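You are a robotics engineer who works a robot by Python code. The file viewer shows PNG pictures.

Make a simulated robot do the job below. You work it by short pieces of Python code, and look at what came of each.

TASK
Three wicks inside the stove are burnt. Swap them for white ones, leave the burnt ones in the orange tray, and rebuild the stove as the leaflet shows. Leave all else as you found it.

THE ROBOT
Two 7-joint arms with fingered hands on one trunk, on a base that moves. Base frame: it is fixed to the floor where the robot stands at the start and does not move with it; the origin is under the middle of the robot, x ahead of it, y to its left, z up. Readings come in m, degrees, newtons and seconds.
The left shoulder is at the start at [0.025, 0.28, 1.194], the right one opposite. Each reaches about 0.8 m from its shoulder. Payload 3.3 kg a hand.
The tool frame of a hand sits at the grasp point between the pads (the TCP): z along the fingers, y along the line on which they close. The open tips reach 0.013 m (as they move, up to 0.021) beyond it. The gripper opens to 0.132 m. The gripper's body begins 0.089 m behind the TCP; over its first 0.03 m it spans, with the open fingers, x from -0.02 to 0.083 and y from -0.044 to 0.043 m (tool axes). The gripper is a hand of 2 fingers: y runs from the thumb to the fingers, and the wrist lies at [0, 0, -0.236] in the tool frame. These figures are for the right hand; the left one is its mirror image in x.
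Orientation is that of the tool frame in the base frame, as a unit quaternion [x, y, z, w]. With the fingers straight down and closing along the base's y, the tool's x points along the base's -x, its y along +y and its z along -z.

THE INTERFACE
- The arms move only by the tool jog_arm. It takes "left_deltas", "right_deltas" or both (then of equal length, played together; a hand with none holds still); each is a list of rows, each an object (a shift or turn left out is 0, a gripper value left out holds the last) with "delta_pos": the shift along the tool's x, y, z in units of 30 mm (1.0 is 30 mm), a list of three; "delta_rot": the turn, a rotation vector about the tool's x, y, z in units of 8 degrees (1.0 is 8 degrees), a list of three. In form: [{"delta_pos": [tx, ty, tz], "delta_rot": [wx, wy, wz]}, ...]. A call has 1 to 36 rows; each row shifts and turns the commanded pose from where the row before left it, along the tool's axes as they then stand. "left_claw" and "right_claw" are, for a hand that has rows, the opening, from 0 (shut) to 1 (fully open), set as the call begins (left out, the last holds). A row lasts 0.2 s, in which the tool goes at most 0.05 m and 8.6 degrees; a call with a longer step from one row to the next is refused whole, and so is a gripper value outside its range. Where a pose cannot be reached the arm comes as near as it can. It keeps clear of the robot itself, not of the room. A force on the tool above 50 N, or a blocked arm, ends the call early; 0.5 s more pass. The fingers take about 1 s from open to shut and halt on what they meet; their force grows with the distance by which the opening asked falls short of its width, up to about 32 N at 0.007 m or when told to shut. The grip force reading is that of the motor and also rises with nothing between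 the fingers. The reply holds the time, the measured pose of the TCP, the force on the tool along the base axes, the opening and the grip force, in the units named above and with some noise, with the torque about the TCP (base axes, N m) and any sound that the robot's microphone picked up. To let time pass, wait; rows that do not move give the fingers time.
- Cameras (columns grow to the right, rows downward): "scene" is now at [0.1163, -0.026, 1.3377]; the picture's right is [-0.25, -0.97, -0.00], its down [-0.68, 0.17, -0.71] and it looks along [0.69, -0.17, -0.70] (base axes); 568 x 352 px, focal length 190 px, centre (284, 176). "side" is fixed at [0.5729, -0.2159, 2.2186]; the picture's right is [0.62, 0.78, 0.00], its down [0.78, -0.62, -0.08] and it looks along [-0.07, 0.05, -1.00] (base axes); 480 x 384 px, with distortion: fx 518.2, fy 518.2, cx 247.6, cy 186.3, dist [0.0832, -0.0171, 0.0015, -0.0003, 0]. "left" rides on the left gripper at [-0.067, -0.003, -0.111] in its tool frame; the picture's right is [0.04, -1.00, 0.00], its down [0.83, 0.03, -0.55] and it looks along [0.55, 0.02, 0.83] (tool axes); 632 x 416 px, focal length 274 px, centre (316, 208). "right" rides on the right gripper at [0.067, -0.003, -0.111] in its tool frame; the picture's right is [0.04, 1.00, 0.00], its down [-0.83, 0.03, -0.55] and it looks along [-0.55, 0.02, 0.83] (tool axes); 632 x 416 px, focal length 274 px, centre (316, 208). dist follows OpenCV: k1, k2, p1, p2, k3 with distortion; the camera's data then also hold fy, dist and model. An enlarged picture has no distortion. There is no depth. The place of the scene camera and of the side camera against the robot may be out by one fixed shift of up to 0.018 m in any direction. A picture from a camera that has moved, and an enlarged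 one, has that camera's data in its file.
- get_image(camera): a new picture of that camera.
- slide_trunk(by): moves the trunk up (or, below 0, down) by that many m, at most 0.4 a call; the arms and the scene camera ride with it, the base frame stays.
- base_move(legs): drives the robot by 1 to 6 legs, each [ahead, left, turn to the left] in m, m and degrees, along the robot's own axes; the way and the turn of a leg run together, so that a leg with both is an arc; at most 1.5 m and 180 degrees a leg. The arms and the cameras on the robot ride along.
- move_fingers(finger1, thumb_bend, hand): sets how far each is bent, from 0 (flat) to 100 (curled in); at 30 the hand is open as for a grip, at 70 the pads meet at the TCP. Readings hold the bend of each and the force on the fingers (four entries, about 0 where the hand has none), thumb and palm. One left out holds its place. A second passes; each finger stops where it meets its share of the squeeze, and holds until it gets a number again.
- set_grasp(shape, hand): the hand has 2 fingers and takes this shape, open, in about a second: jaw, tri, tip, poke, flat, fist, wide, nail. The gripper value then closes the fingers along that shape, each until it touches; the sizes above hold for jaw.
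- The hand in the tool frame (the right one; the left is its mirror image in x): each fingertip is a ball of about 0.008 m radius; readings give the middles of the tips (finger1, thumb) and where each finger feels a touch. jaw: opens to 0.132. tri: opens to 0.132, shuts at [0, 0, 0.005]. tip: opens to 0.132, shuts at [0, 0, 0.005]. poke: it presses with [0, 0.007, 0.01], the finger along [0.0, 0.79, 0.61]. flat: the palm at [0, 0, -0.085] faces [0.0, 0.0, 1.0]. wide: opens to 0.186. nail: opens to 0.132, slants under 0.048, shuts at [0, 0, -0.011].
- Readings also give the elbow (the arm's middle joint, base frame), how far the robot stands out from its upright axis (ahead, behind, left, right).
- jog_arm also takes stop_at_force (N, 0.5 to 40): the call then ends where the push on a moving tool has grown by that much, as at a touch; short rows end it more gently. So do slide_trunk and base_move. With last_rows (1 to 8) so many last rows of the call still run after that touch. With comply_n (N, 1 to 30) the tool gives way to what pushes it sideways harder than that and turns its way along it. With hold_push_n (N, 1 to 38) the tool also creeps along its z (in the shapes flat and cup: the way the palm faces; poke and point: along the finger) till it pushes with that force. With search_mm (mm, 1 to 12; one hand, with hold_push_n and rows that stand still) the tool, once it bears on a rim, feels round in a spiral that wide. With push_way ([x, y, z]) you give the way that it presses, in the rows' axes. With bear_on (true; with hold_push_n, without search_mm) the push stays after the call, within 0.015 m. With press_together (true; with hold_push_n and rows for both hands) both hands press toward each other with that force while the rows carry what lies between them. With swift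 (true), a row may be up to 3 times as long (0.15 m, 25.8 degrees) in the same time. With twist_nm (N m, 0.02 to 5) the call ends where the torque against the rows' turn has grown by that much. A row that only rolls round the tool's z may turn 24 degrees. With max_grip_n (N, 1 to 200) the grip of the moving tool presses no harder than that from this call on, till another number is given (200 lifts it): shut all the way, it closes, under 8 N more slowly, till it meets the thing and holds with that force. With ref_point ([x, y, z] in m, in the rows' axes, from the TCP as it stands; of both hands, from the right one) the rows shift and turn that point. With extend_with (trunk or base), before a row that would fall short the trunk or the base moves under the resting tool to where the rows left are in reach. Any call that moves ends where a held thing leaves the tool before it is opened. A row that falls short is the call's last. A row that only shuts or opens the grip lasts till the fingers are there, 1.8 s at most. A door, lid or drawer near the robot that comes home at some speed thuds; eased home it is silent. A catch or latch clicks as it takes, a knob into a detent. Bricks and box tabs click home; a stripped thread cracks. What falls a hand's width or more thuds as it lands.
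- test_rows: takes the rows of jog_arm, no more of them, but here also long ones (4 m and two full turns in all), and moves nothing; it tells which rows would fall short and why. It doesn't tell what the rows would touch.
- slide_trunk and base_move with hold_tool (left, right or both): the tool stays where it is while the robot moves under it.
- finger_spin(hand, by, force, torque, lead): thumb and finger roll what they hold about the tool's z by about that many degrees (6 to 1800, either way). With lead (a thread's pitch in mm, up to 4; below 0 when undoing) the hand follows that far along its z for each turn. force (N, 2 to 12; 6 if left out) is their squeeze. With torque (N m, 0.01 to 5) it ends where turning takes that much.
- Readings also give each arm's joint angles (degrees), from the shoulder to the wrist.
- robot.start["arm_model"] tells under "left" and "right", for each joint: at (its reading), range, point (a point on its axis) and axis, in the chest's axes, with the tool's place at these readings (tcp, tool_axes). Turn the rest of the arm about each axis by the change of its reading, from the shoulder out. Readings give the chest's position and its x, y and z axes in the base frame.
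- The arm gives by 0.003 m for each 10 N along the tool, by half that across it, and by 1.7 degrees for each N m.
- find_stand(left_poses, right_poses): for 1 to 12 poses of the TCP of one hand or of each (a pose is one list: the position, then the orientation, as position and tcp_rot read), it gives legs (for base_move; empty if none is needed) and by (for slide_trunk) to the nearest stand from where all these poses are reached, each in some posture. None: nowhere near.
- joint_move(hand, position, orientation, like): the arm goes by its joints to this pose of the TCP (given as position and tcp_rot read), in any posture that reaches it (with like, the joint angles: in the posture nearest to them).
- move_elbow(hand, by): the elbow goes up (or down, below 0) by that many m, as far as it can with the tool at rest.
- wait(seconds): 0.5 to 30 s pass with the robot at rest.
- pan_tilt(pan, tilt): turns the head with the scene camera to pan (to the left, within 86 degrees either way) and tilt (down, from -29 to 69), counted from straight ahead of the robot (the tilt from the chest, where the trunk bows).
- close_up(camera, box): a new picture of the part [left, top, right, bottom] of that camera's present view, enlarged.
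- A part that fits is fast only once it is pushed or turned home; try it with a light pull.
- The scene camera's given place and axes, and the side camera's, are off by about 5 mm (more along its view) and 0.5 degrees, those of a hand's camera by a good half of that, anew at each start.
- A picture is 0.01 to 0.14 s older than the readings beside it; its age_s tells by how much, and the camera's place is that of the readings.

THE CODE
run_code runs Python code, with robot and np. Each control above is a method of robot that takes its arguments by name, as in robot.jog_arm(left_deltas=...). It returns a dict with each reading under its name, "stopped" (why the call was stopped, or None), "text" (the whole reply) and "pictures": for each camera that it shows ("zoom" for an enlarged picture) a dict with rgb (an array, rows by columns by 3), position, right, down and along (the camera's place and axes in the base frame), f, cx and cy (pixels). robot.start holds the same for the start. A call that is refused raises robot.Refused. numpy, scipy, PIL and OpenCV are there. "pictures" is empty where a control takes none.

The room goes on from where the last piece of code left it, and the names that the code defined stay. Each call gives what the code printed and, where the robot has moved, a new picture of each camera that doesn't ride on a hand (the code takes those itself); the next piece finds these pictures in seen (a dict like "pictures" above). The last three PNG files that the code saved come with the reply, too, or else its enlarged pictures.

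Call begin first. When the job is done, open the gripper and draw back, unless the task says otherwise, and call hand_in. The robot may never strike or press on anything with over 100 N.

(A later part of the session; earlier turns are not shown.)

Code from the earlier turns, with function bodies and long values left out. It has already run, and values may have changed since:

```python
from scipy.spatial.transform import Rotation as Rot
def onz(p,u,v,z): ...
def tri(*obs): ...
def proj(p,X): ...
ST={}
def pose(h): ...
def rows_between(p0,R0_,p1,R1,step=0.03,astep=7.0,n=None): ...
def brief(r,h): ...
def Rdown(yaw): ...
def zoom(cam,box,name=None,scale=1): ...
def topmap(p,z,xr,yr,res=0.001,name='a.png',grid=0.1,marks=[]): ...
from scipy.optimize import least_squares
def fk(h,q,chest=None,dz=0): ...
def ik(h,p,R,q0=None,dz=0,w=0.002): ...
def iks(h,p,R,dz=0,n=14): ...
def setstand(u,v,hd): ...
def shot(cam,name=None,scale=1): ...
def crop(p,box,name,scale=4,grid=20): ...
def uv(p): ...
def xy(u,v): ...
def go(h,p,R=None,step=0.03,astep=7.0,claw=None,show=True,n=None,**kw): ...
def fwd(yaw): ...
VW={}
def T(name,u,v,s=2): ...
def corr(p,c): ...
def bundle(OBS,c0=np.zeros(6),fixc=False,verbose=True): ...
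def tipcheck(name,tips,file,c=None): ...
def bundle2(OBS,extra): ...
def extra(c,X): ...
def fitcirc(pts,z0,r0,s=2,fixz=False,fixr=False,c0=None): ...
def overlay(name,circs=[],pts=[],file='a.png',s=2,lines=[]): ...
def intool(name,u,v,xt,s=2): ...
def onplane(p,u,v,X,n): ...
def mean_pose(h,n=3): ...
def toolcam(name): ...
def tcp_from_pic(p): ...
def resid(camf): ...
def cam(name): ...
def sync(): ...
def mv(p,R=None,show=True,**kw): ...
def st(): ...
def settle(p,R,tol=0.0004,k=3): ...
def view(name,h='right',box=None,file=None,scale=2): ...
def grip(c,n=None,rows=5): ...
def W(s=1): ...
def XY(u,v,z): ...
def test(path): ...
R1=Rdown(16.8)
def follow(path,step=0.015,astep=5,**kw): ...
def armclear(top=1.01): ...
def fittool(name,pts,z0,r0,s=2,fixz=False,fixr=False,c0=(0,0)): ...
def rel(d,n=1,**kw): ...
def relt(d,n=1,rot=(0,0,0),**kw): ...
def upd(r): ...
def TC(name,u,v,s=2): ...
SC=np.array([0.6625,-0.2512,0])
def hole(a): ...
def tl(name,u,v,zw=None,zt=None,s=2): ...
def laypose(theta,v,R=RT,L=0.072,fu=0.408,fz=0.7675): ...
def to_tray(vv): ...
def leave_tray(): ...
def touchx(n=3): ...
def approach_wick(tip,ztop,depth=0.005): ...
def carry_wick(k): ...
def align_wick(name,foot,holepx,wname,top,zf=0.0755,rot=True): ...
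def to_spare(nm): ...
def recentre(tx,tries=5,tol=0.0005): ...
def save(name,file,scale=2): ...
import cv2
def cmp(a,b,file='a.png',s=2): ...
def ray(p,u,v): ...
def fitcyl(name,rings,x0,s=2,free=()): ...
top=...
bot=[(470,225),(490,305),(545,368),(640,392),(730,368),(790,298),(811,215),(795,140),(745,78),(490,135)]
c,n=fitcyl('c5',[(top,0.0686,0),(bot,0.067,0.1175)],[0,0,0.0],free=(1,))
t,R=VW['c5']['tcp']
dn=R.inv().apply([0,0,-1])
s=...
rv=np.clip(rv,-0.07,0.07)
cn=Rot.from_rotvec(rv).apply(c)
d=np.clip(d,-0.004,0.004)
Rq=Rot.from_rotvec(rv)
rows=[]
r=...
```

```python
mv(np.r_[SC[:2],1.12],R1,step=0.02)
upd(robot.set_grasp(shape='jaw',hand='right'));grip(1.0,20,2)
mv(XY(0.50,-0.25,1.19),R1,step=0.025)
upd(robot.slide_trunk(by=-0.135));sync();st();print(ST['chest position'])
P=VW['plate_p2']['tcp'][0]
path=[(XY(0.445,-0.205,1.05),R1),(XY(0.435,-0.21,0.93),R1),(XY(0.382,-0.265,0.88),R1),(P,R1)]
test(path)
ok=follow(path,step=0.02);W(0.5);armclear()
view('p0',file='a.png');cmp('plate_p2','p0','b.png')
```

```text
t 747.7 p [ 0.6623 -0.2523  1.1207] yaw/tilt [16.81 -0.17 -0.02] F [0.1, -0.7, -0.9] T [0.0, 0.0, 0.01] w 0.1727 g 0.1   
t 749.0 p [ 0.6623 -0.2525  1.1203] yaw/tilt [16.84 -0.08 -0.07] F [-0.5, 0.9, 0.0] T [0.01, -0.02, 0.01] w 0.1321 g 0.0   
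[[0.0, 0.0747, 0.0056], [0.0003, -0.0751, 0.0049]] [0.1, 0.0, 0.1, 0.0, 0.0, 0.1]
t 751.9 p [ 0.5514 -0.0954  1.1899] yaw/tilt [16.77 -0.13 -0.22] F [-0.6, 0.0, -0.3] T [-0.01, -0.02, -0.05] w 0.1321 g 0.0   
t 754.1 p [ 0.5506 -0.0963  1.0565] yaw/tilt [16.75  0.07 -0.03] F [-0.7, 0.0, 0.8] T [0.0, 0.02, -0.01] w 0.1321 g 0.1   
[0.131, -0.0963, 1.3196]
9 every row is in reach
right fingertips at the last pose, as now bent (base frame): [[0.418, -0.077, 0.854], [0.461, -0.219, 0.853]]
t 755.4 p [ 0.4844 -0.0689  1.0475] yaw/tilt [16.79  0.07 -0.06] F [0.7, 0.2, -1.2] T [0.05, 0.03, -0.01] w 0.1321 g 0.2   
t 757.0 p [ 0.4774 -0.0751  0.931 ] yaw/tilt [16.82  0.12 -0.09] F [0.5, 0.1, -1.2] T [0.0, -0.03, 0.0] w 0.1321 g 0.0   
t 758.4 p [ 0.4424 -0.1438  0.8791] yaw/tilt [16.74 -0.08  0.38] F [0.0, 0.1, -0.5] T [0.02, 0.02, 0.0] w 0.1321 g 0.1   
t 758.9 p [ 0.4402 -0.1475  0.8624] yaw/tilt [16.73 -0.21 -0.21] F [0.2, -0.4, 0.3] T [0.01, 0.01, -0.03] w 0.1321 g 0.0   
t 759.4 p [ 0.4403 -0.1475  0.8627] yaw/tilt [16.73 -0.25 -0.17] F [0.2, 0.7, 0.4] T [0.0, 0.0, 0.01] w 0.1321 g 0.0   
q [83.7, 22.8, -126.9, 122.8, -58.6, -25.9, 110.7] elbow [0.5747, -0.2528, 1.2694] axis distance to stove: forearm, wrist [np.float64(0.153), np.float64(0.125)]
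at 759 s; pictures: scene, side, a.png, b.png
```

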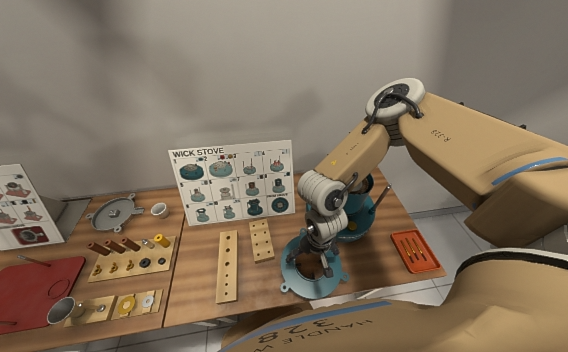

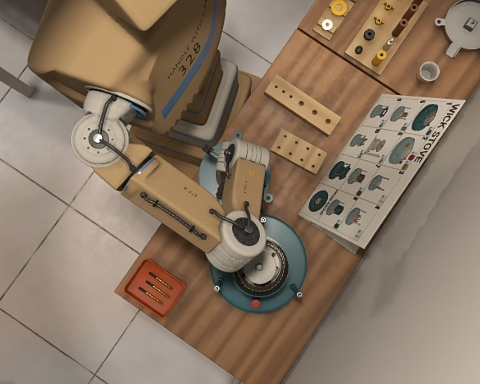

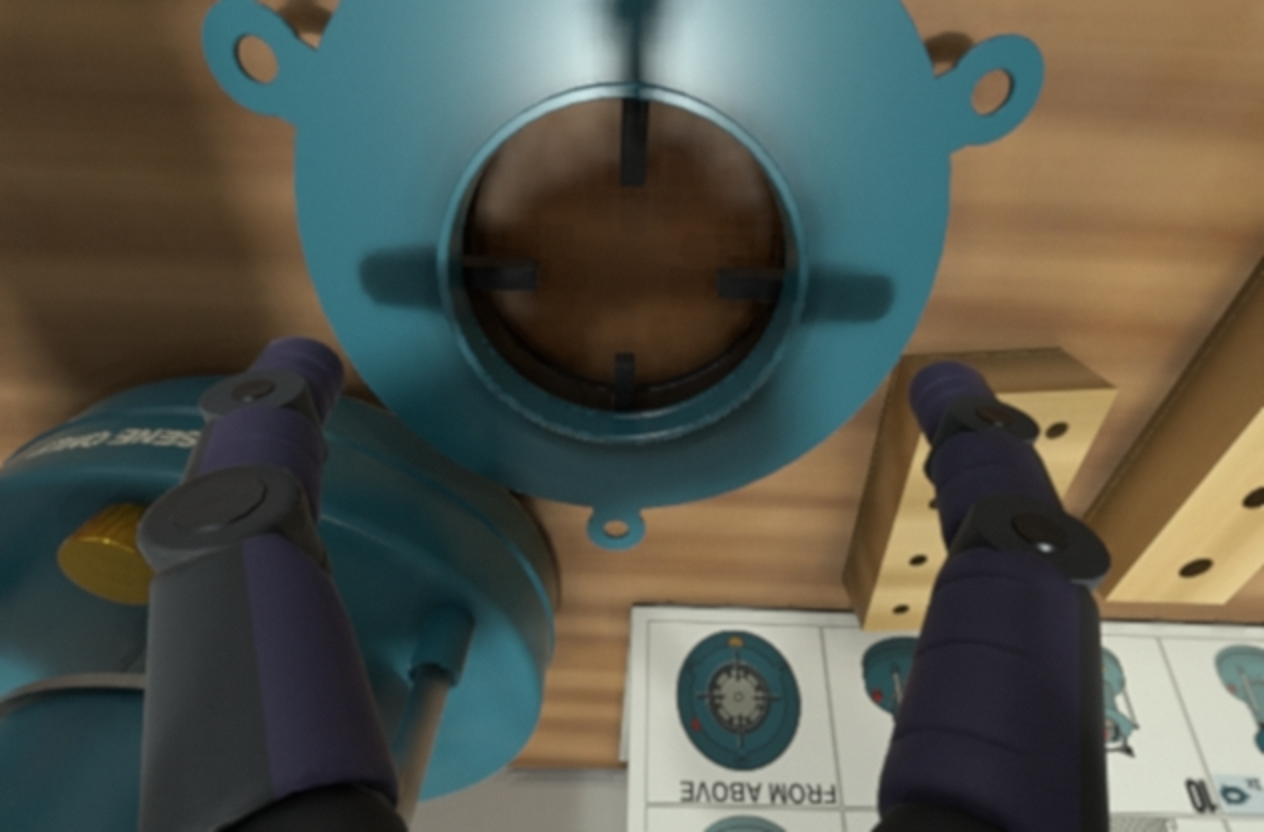

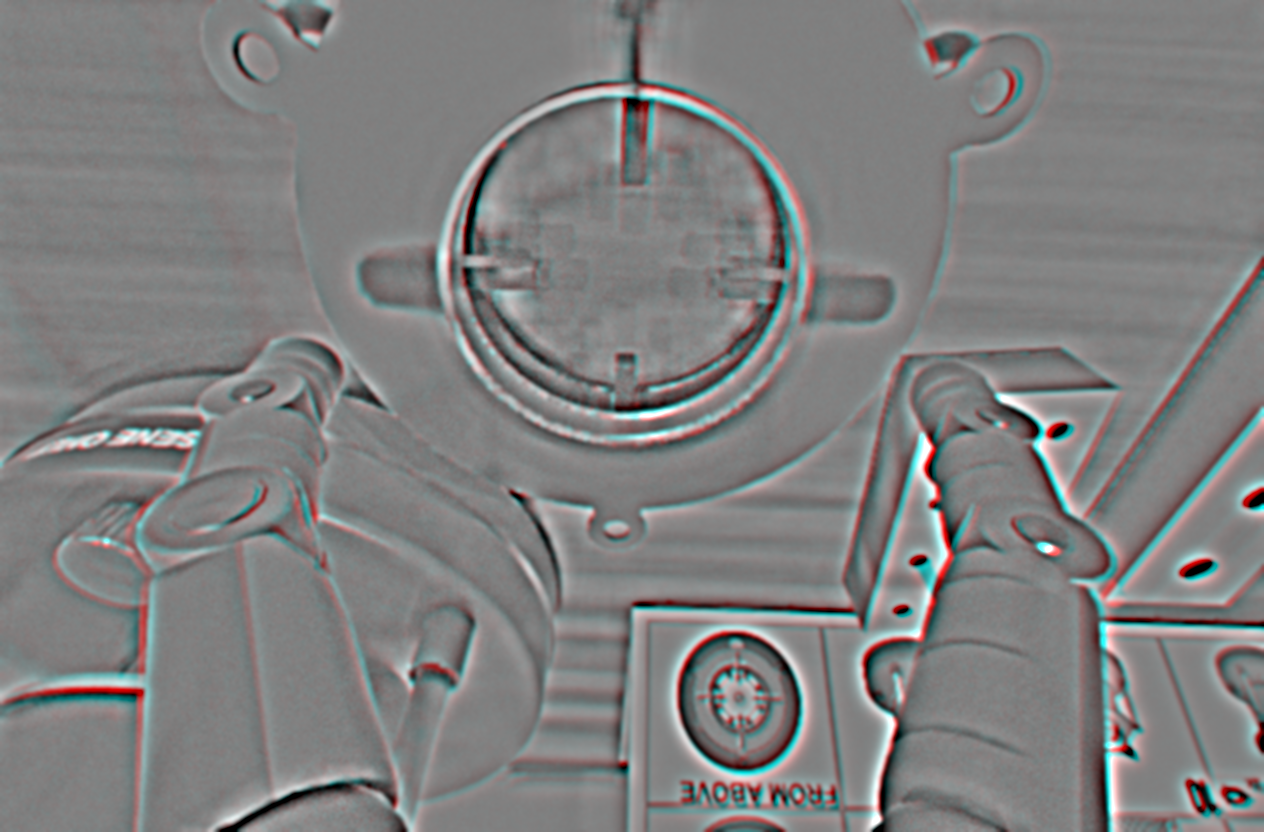

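```python
r=relt([0.0008,-0.0016,0.047],12,stop_at_force=2.5);W(0.5)
BP=[160,40,472,290]
view('p1',file='a.png');cmp('plate_g','p1','b.png')
```

```text
t 762.2 p [ 0.4386 -0.1486  0.8141] yaw/tilt [16.84 -0.38 -0.22] F [0.1, 0.6, -0.7] T [-0.01, -0.02, -0.02] w 0.1321 g 0.0   
t 762.7 p [ 0.4386 -0.1486  0.814 ] yaw/tilt [16.83 -0.39 -0.19] F [-0.5, 0.1, 0.7] T [0.0, -0.02, 0.0] w 0.1321 g 0.1
at 763 s; pictures: scene, side, a.png, b.png
```

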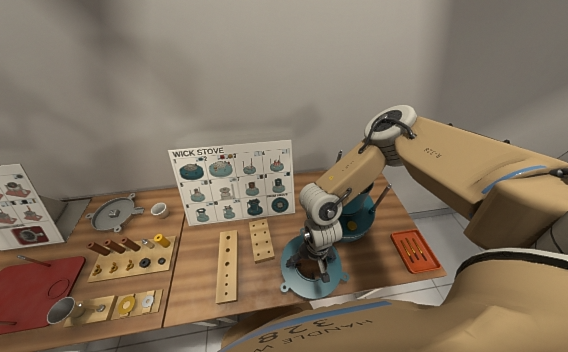

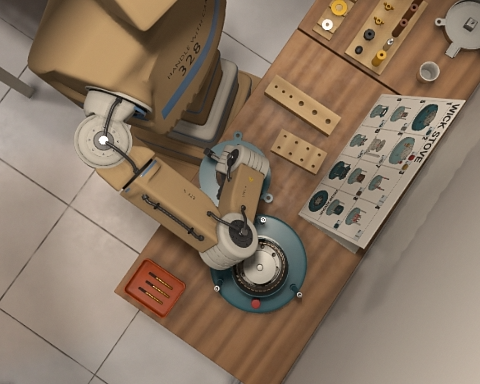

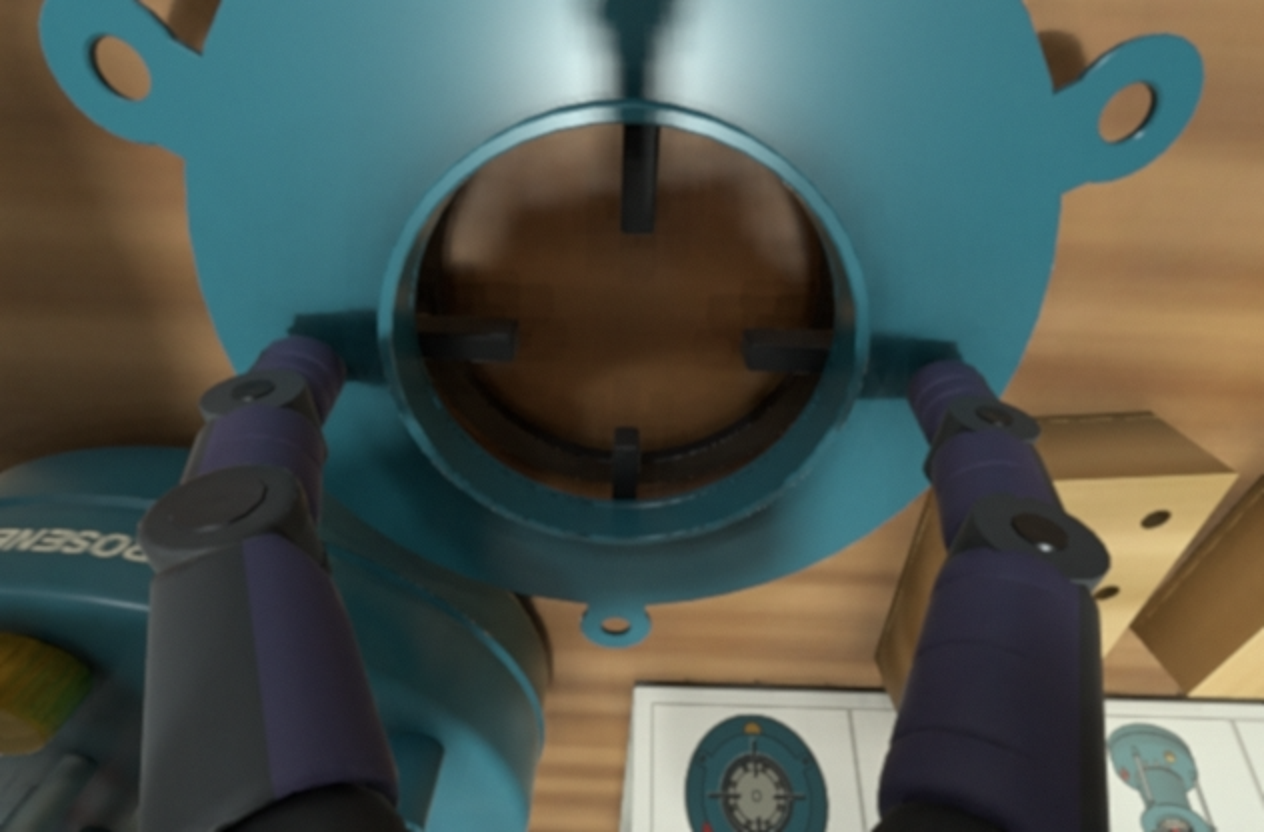

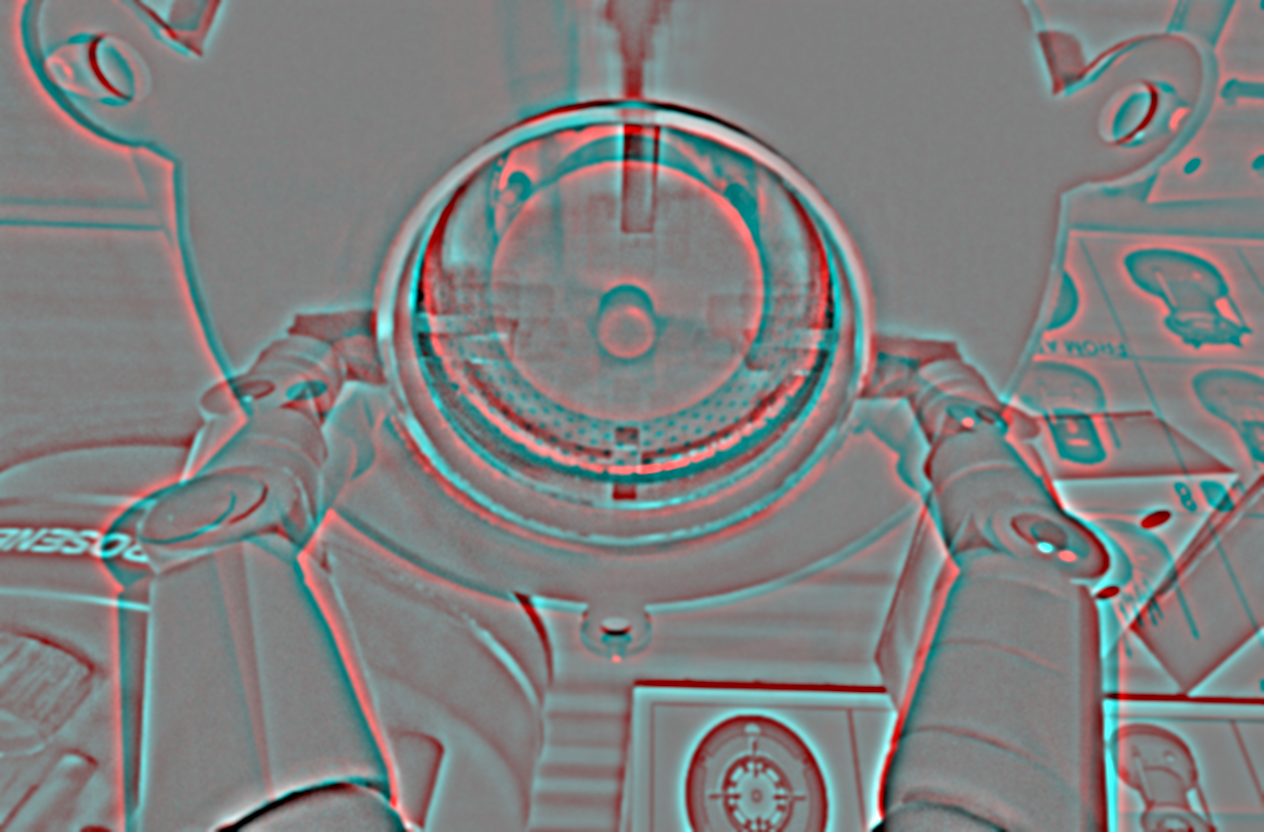

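```python
EAR=np.array([[0.1116*np.cos(a),0.1116*np.sin(a),0] for a in np.radians([-60,60,180])])
def earpose(name,px,z0=0.014,s=2,pr=True):
    pc=toolcam(name)
    def f(x):
        X=Rot.from_rotvec(x[3:]).apply(EAR)+x[:3]
        return (np.array([s*proj(pc,q) for q in X])-np.array(px,float)).ravel()
    o=least_squares(f,[0,0,z0,0,0,0],x_scale=[1e-3]*3+[1e-2]*3)
    if pr: print(name,'c mm',np.round(o.x[:3]*1000,1),'rot deg',np.round(np.degrees(o.x[3:]),2))
    return o.x
earpose('plate_g',[(103,70),(1142,115),(617,637)])
earpose('plate_l',[(111,70),(1139,109),(618,638)])
earpose('plate_p',[(93,64),(1140,106),(614,637)])
earpose('p1',[(120,67),(1127,113),(615,625)])
fittool('plate_g',[(372,330),(400,228),(480,142),(630,101),(760,140),(845,228),(877,330),(845,440),(760,520),(630,553),(490,520),(405,440)],0.001,0.055,fixr=True)
fittool('p1',[(378,325),(405,228),(485,140),(630,99),(760,138),(840,228),(869,330),(838,437),(755,513),(630,543),(490,508),(408,430)],0.004,0.055,fixr=True)
for k in('plate_g','plate_l','plate_p','p1'): print(k,np.degrees(VW[k]['tcp'][1].inv().apply([0,0,-1])[:2]),VW[k]['tcp'][0])
```

```text
plate_g c mm [ 1.8 -0.4 13.3] rot deg [ 0.43  0.33 -0.16]
plate_l c mm [ 2.2 -0.6 14.2] rot deg [-0.08 -0.45 -0.46]
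plate_p c mm [ 3.  -1.8 13. ] rot deg [ 0.18  0.07 -0.35]
p1 c mm [ 2.  -1.  17.6] rot deg [-0.13  0.58 -0.08]
tool c [ 0.0016 -0.0009  0.0015] r 0.0550 rms mm 0.29 world [ 0.6629 -0.2514  1.0082]
tool c [ 0.0016 -0.0009  0.0051] r 0.0550 rms mm 0.44 world [ 0.4373 -0.1499  0.8089]
plate_g [ 0.0236 -0.2062] [ 0.6642 -0.2501  1.0097]
plate_l [-0.0033 -0.0181] [ 0.6635 -0.2503  1.0316]
plate_p [-0.183  -0.1248] [ 0.4391 -0.1486  0.8096]
p1 [0.39   0.1882] [ 0.4386 -0.1486  0.814 ]
at 763 s; pictures: none, as the robot has not moved
```

```python
r=relt([0.0015,-0.0004,0.0044],4,stop_at_force=2)
W(0.5);print(ST.get('right_touch'),ST['right_finger forces'])
view('p2',file='a.png')
grip(0,18,5);tx=touchx(2)
view('p3',file='b.png');cmp('plate_g','p3','c.png')
```

```text
t 763.8 p [ 0.4381 -0.1499  0.8107] yaw/tilt [16.8  -0.46 -0.15] F [0.0, 0.1, -0.3] T [-0.01, -0.02, 0.02] w 0.1321 g 0.0   
t 764.3 p [ 0.4382 -0.1499  0.8108] yaw/tilt [16.79 -0.46 -0.13] F [-0.3, 0.8, 0.7] T [0.02, 0.01, -0.03] w 0.1321 g 0.0   
None [0.2, 0.1, 0.0, 0.1, 0.0, 0.0]
t 766.0 p [ 0.4378 -0.1511  0.811 ] yaw/tilt [16.78 -0.31  0.09] F [0.8, 0.2, 3.0] T [0.1, 0.02, -0.03] w 0.1039 g 17.3   
[[-0.0001, 0.0574, 0.005], [0.0003, -0.062, 0.0051]] [16.5, 0.1, 0.1, 0.1, 14.6, 0.0]
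touch mean [ 0.0012  0.0538  0.0069 -0.0001 -0.0571  0.0036] x [ 0.0012 -0.0005  0.0012  0.0003] w 0.1016 g 17.4
at 767 s; pictures: scene, side, a.png, b.png, c.png
```

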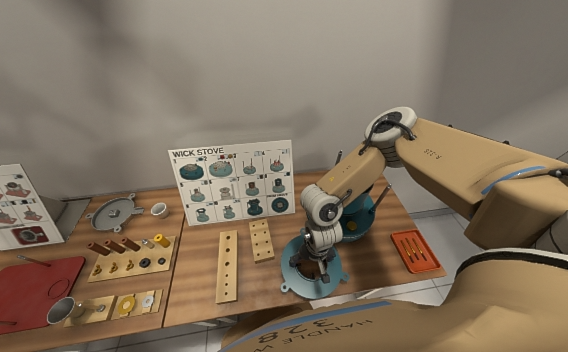

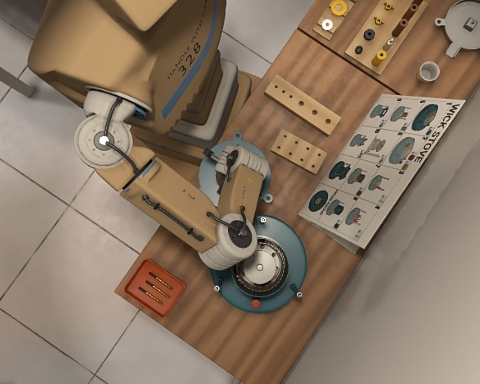

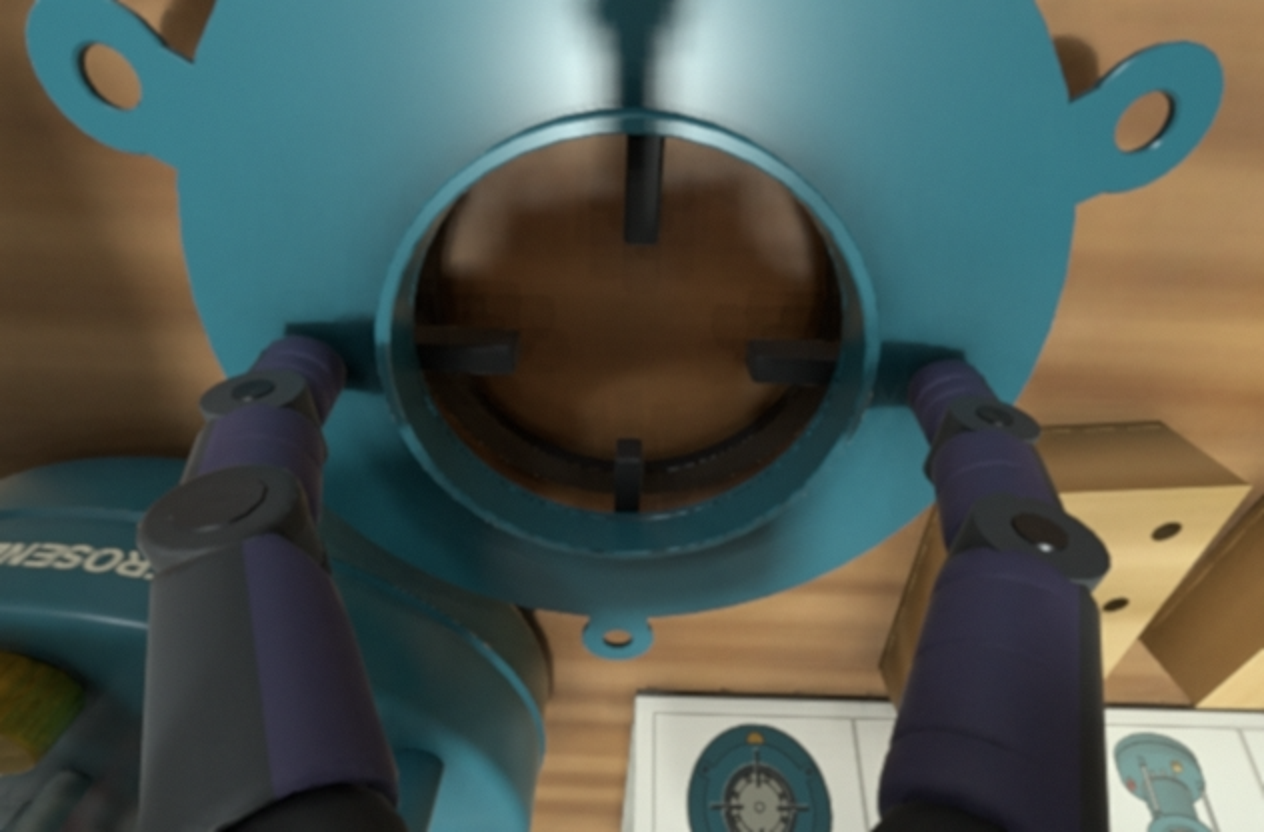

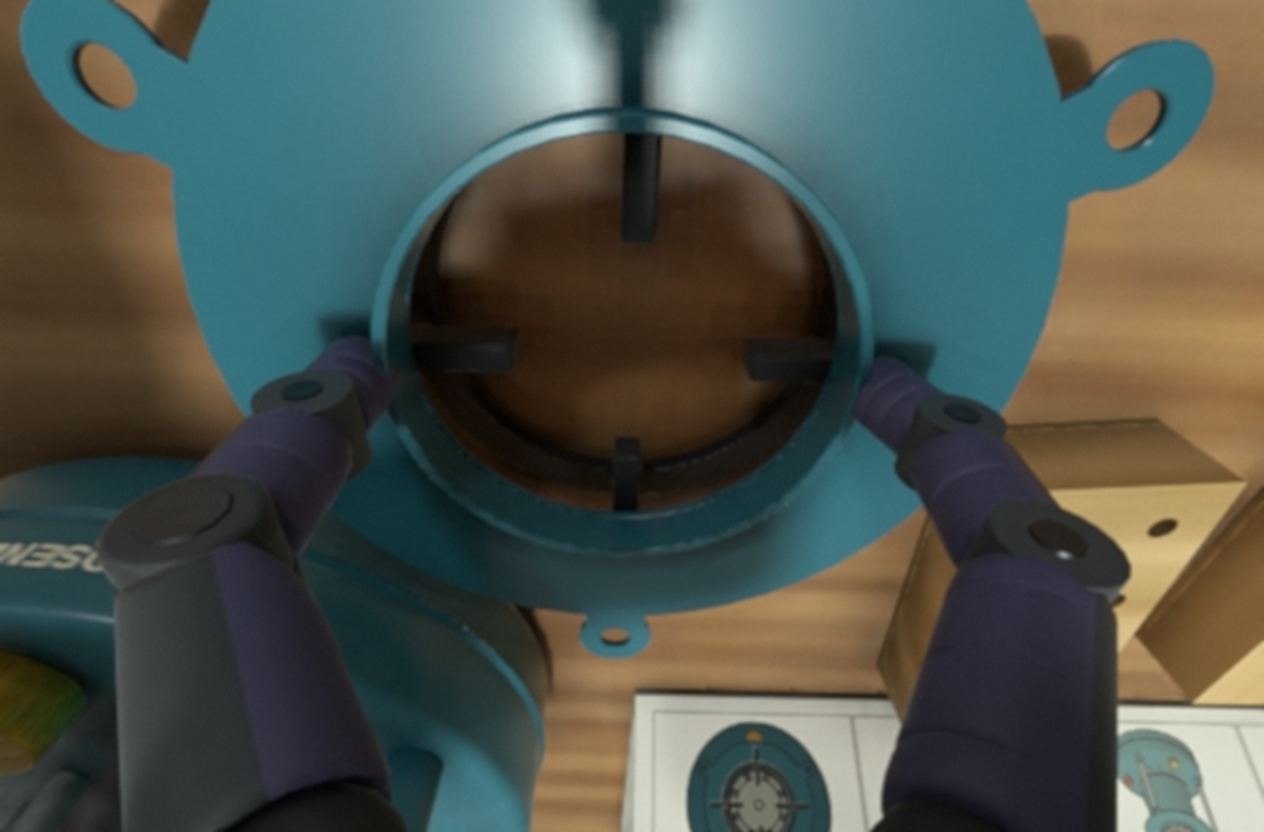

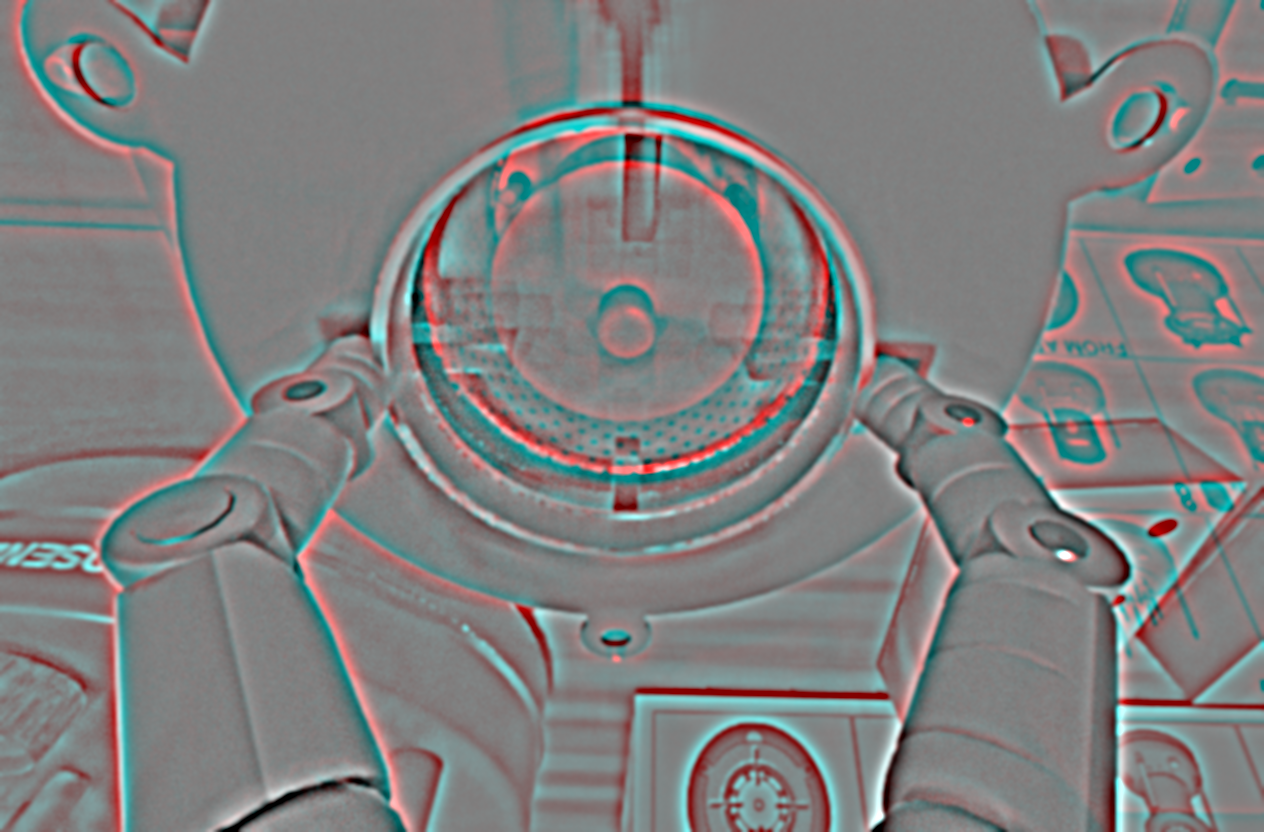

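```python
from scipy import ndimage as ndi
def holes(name,guess):
    a=cv2.resize(np.asarray(VW[name]['rgb']).astype('float32'),None,fx=2,fy=2,interpolation=cv2.INTER_CUBIC)
    teal=(a[...,2]-a[...,0])/(a[...,2]+a[...,0]+1)
    out=[]
    for (u,v),w in zip(guess,(52,52,24)):
        u=int(u);v=int(v);h=w if w>30 else 14
        m=teal[max(0,v-h):v+h,u-w:u+w]<0.17;lab,n=ndi.label(m);k=lab[v-max(0,v-h),w]
        if k==0: out.append((u,v));print('lost');continue
        y,x=ndi.center_of_mass(lab==k);out.append((x+u-w,y+max(0,v-h)))
    return out
G=holes('p3',[(104,74),(1136,120),(614,635)]);print(np.round(G,1));earpose('p3',G)
r=rel([0,0,0.010],4,stop_at_force=9)
for i in range(3):
    view('p4');G=holes('p4',G);earpose('p4',G);print(ST['clock'],ST.get('right_touch'),ST['right_gripper_width'])
    rows=[{'delta_pos':[0,0,-0.15]}]*4+[{'delta_pos':[0,0,0.15]}]*4
    upd(robot.jog_arm(right_deltas=rows))
view('p4',file='a.png');G=holes('p4',G);earpose('p4',G);print(ST['clock'],ST.get('right_touch'),ST['right_gripper_width']);sync();st()
```

```text
[[ 105.7   75.1]
 [1134.3  119.1]
 [ 614.5  634.7]]
p3 c mm [ 1.  -1.4 14.3] rot deg [ 0.03  0.58 -0.2 ]
t 768.2 p [ 0.4375 -0.1519  0.8195] yaw/tilt [16.8  -0.24 -0.13] F [-1.1, -0.6, -2.9] T [0.02, 0.02, -0.01] w 0.1017 g 18.4   
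p4 c mm [ 1.2 -1.2 14.6] rot deg [ 0.    0.5  -0.27]
768.2 [[0.0007, 0.0533, 0.0051], [0.0005, -0.0572, 0.004]] 0.1017
p4 c mm [ 1.3 -1.1 14.6] rot deg [ 0.03  0.43 -0.3 ]
770.3 [[0.0011, 0.0523, 0.005], [0.0012, -0.057, 0.0041]] 0.1017
p4 c mm [ 1.4 -1.1 14.7] rot deg [ 0.01  0.4  -0.33]
772.2 [[0.0004, 0.0527, 0.0054], [0.0014, -0.0569, 0.004]] 0.1016
p4 c mm [ 1.5 -1.  14.7] rot deg [ 0.06  0.34 -0.34]
774.1 [[0.0006, 0.0534, 0.0047], [0.0014, -0.0564, 0.0038]] 0.1016
t 774.1 p [ 0.4371 -0.1519  0.8199] yaw/tilt [16.86 -0.25 -0.2 ] F [0.3, -0.2, -2.5] T [0.01, 0.01, -0.01] w 0.1016 g 17.1
at 774 s; pictures: scene, side, a.png
```

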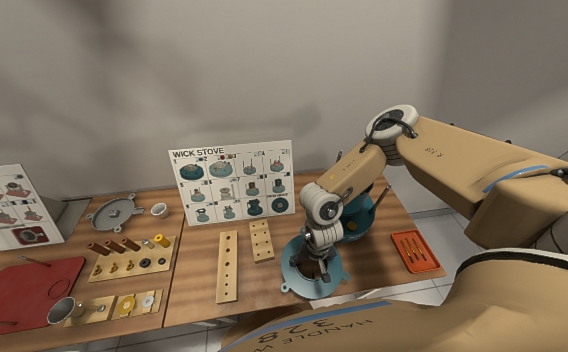

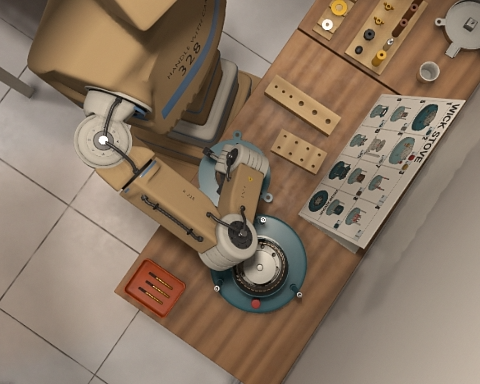

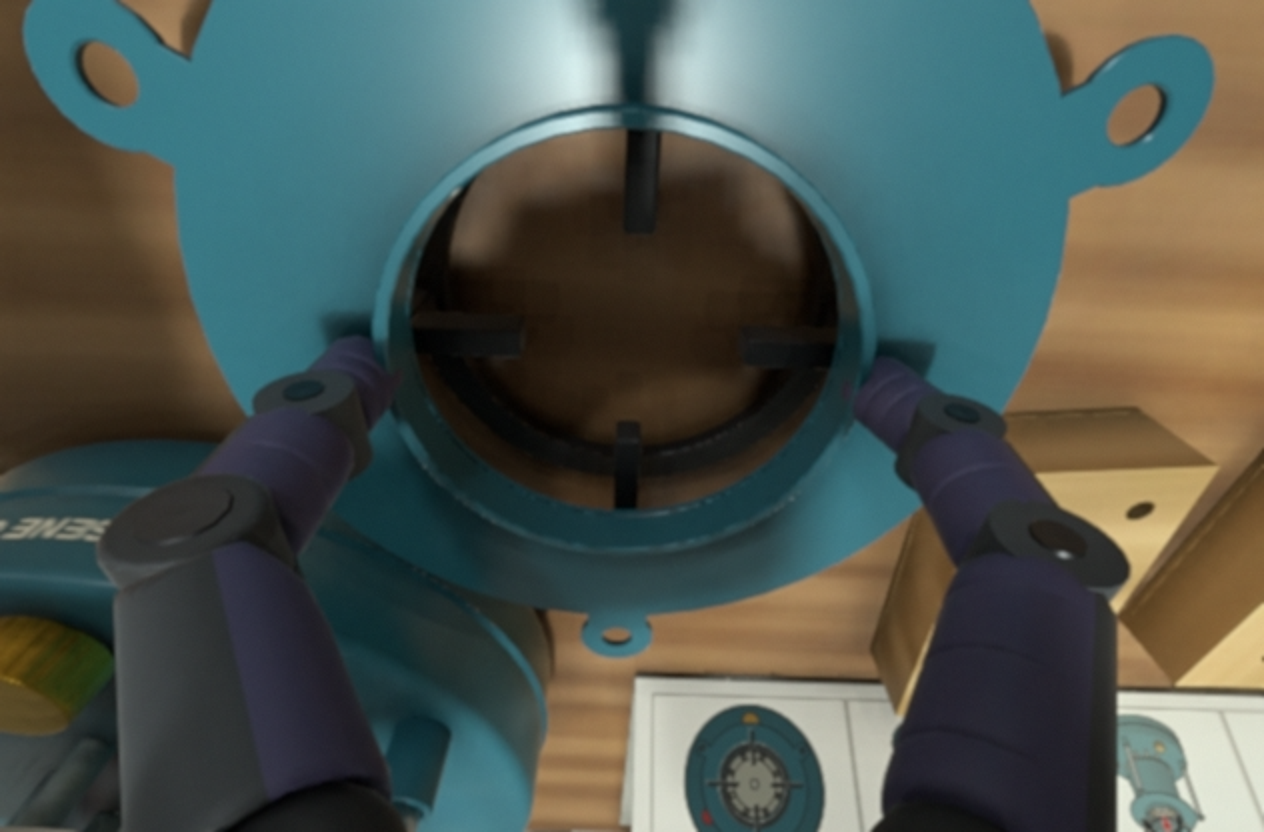

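```python
r=rel([0,0,-0.014],7,stop_at_force=3)
grip(0.92,None,3)
view('p5');G=holes('p5',G);x=earpose('p5',G)
relt([0,0,-0.003],1)
r=relt([x[0]-0.0003,x[1]+0.0008,0.003+x[2]-0.0131],4,stop_at_force=2);W(0.5)
view('p5');G=holes('p5',G);x=earpose('p5',G);print(ST.get('right_touch'),ST['right_finger forces'])
grip(0,18,4);W(0.5)
view('p5',file='a.png');G=holes('p5',G);x=earpose('p5',G);print(ST.get('right_touch'))
```

```text
t 775.9 p [ 0.436  -0.1501  0.8097] yaw/tilt [16.77 -0.42  0.01] F [0.9, 0.2, -3.0] T [-0.01, -0.01, -0.01] w 0.1013 g 18.1 STOP stopped in row 6 (right hand): the force on the tool changed by as much as was asked; the commanded pose now lies on the row's line, as far along as the tool got  
t 777.4 p [ 0.4358 -0.1506  0.8096] yaw/tilt [16.77 -0.44 -0.11] F [0.7, -0.5, -0.4] T [-0.02, 0.01, -0.02] w 0.1217 g 0.1   
[[-0.0001, 0.0698, 0.0048], [0.0003, -0.0708, 0.0058]] [0.0, 0.0, 0.0, 0.0, 0.0, 0.1]
p5 c mm [ 1.4 -0.8 14.6] rot deg [-0.26  0.56 -0.31]
t 777.9 p [ 0.4377 -0.1504  0.8156] yaw/tilt [16.8  -0.36 -0.19] F [0.2, -0.2, -0.3] T [0.05, 0.02, 0.0] w 0.1217 g 0.1   
t 779.0 p [ 0.4374 -0.1506  0.8104] yaw/tilt [16.84 -0.32 -0.17] F [0.3, 0.4, -0.2] T [0.0, 0.01, -0.03] w 0.1217 g 0.1   
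t 779.5 p [ 0.4373 -0.1506  0.8104] yaw/tilt [16.85 -0.31 -0.14] F [-0.1, 0.0, 1.3] T [0.01, 0.01, 0.01] w 0.1217 g 0.0   
p5 c mm [ 0.7 -1.2 13.6] rot deg [-0.21  0.55 -0.31]
None [0.2, 0.0, 0.0, 0.0, 0.2, 0.1]
t 780.8 p [ 0.438  -0.1506  0.8106] yaw/tilt [16.73 -0.43  0.01] F [-0.3, 0.8, 3.3] T [0.09, 0.0, -0.05] w 0.1027 g 18.1   
[[-0.0002, 0.0581, 0.0045], [0.0, -0.0624, 0.0053]] [16.3, 0.0, 0.0, 0.1, 14.2, 0.0]
t 781.3 p [ 0.4381 -0.1509  0.8107] yaw/tilt [16.67 -0.41 -0.01] F [1.1, -0.9, 2.0] T [0.1, 0.06, -0.07] w 0.1009 g 17.9   
p5 c mm [ 0.9 -1.4 14.1] rot deg [-0.02  0.57 -0.42]
[[0.0014, 0.0539, 0.0058], [0.0003, -0.0575, 0.0034]]
at 781 s; pictures: scene, side, a.png
```

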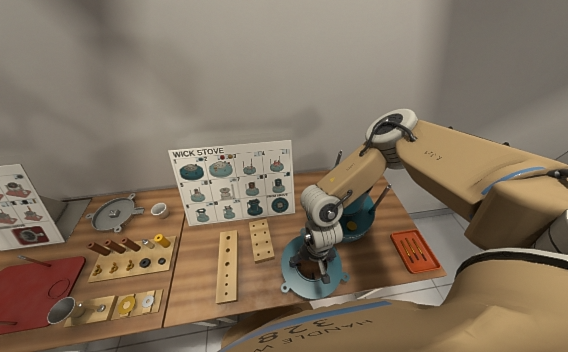

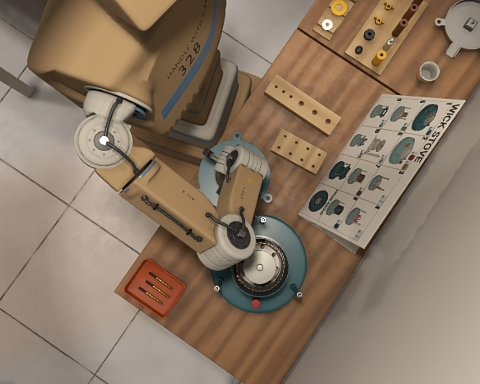

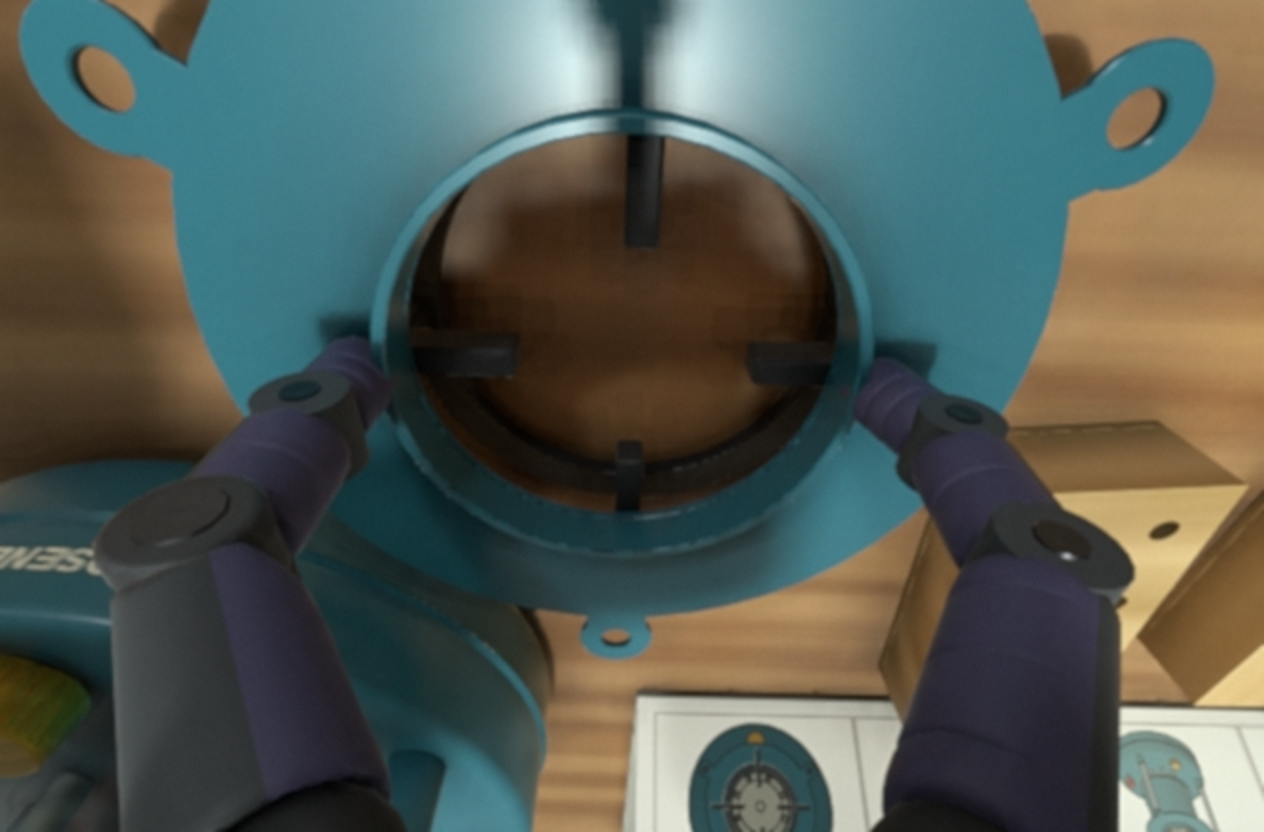

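```python
H=VW['plate_l']['tcp'][0]
rel([0,0,0.02],4)
ok=True
for p_ in (XY(0.382,-0.265,0.87),XY(0.435,-0.21,0.93)):
    r=mv(p_,R1,step=0.015)
    view('p6');G2=holes('p6',G);x=earpose('p6',G2);print(ST.get('right_touch'))
    if r['stopped'] or x[2]>0.016 or abs(x[0])>0.004: ok=False;break
if ok:
    ok=follow([(XY(0.445,-0.205,1.045),R1)],step=0.015)
    view('p6');G2=holes('p6',G);x=earpose('p6',G2);print(ST.get('right_touch'))
    if ok: ok=follow([(np.r_[H[:2],1.04],R1),(H,R1)],step=0.018)
print(ok,ST.get('right_touch'))
view('p7',file='a.png');cmp('plate_l','p7','b.png')
```

```text
t 782.5 p [ 0.436  -0.1508  0.8305] yaw/tilt [16.79 -0.2  -0.11] F [0.0, -0.3, -2.6] T [-0.01, -0.01, 0.02] w 0.1006 g 18.0   
t 783.6 p [ 0.4437 -0.1442  0.87  ] yaw/tilt [16.73  0.17 -0.11] F [0.9, -0.6, -3.9] T [0.02, 0.0, -0.02] w 0.1005 g 17.9   
p6 c mm [ 1.1 -1.4 14.3] rot deg [-0.05  0.53 -0.67]
[[0.001, 0.0541, 0.0047], [-0.0004, -0.0562, 0.0039]]
t 785.4 p [ 0.4748 -0.0749  0.9293] yaw/tilt [16.85 -0.17  0.29] F [0.6, -0.2, -3.0] T [0.07, 0.03, 0.0] w 0.1003 g 17.8   
p6 c mm [ 1.1 -1.5 14.4] rot deg [-0.23  0.36 -0.83]
[[0.0008, 0.0527, 0.0049], [0.0009, -0.0567, 0.0037]]
t 787.4 p [ 0.4849 -0.0679  1.0462] yaw/tilt [16.75  0.23  0.01] F [0.2, -0.2, -2.6] T [-0.01, 0.0, -0.04] w 0.1006 g 17.8   
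p6 c mm [ 1.2 -1.5 14.4] rot deg [-0.25 -0.01 -1.03]
[[0.0008, 0.0526, 0.0052], [0.0, -0.0565, 0.0044]]
t 791.4 p [ 0.6642 -0.2521  1.0412] yaw/tilt [16.91 -0.24 -0.3 ] F [0.9, -0.1, -2.6] T [-0.02, 0.0, -0.03] w 0.1005 g 18.4   
t 792.0 p [ 0.6632 -0.2498  1.0302] yaw/tilt [16.83  0.28  0.29] F [-0.1, 0.6, -3.5] T [0.0, -0.02, 0.01] w 0.1002 g 18.2   
True [[0.0014, 0.0527, 0.0055], [-0.0004, -0.0555, 0.0039]]
at 792 s; pictures: scene, side, a.png, b.png
```

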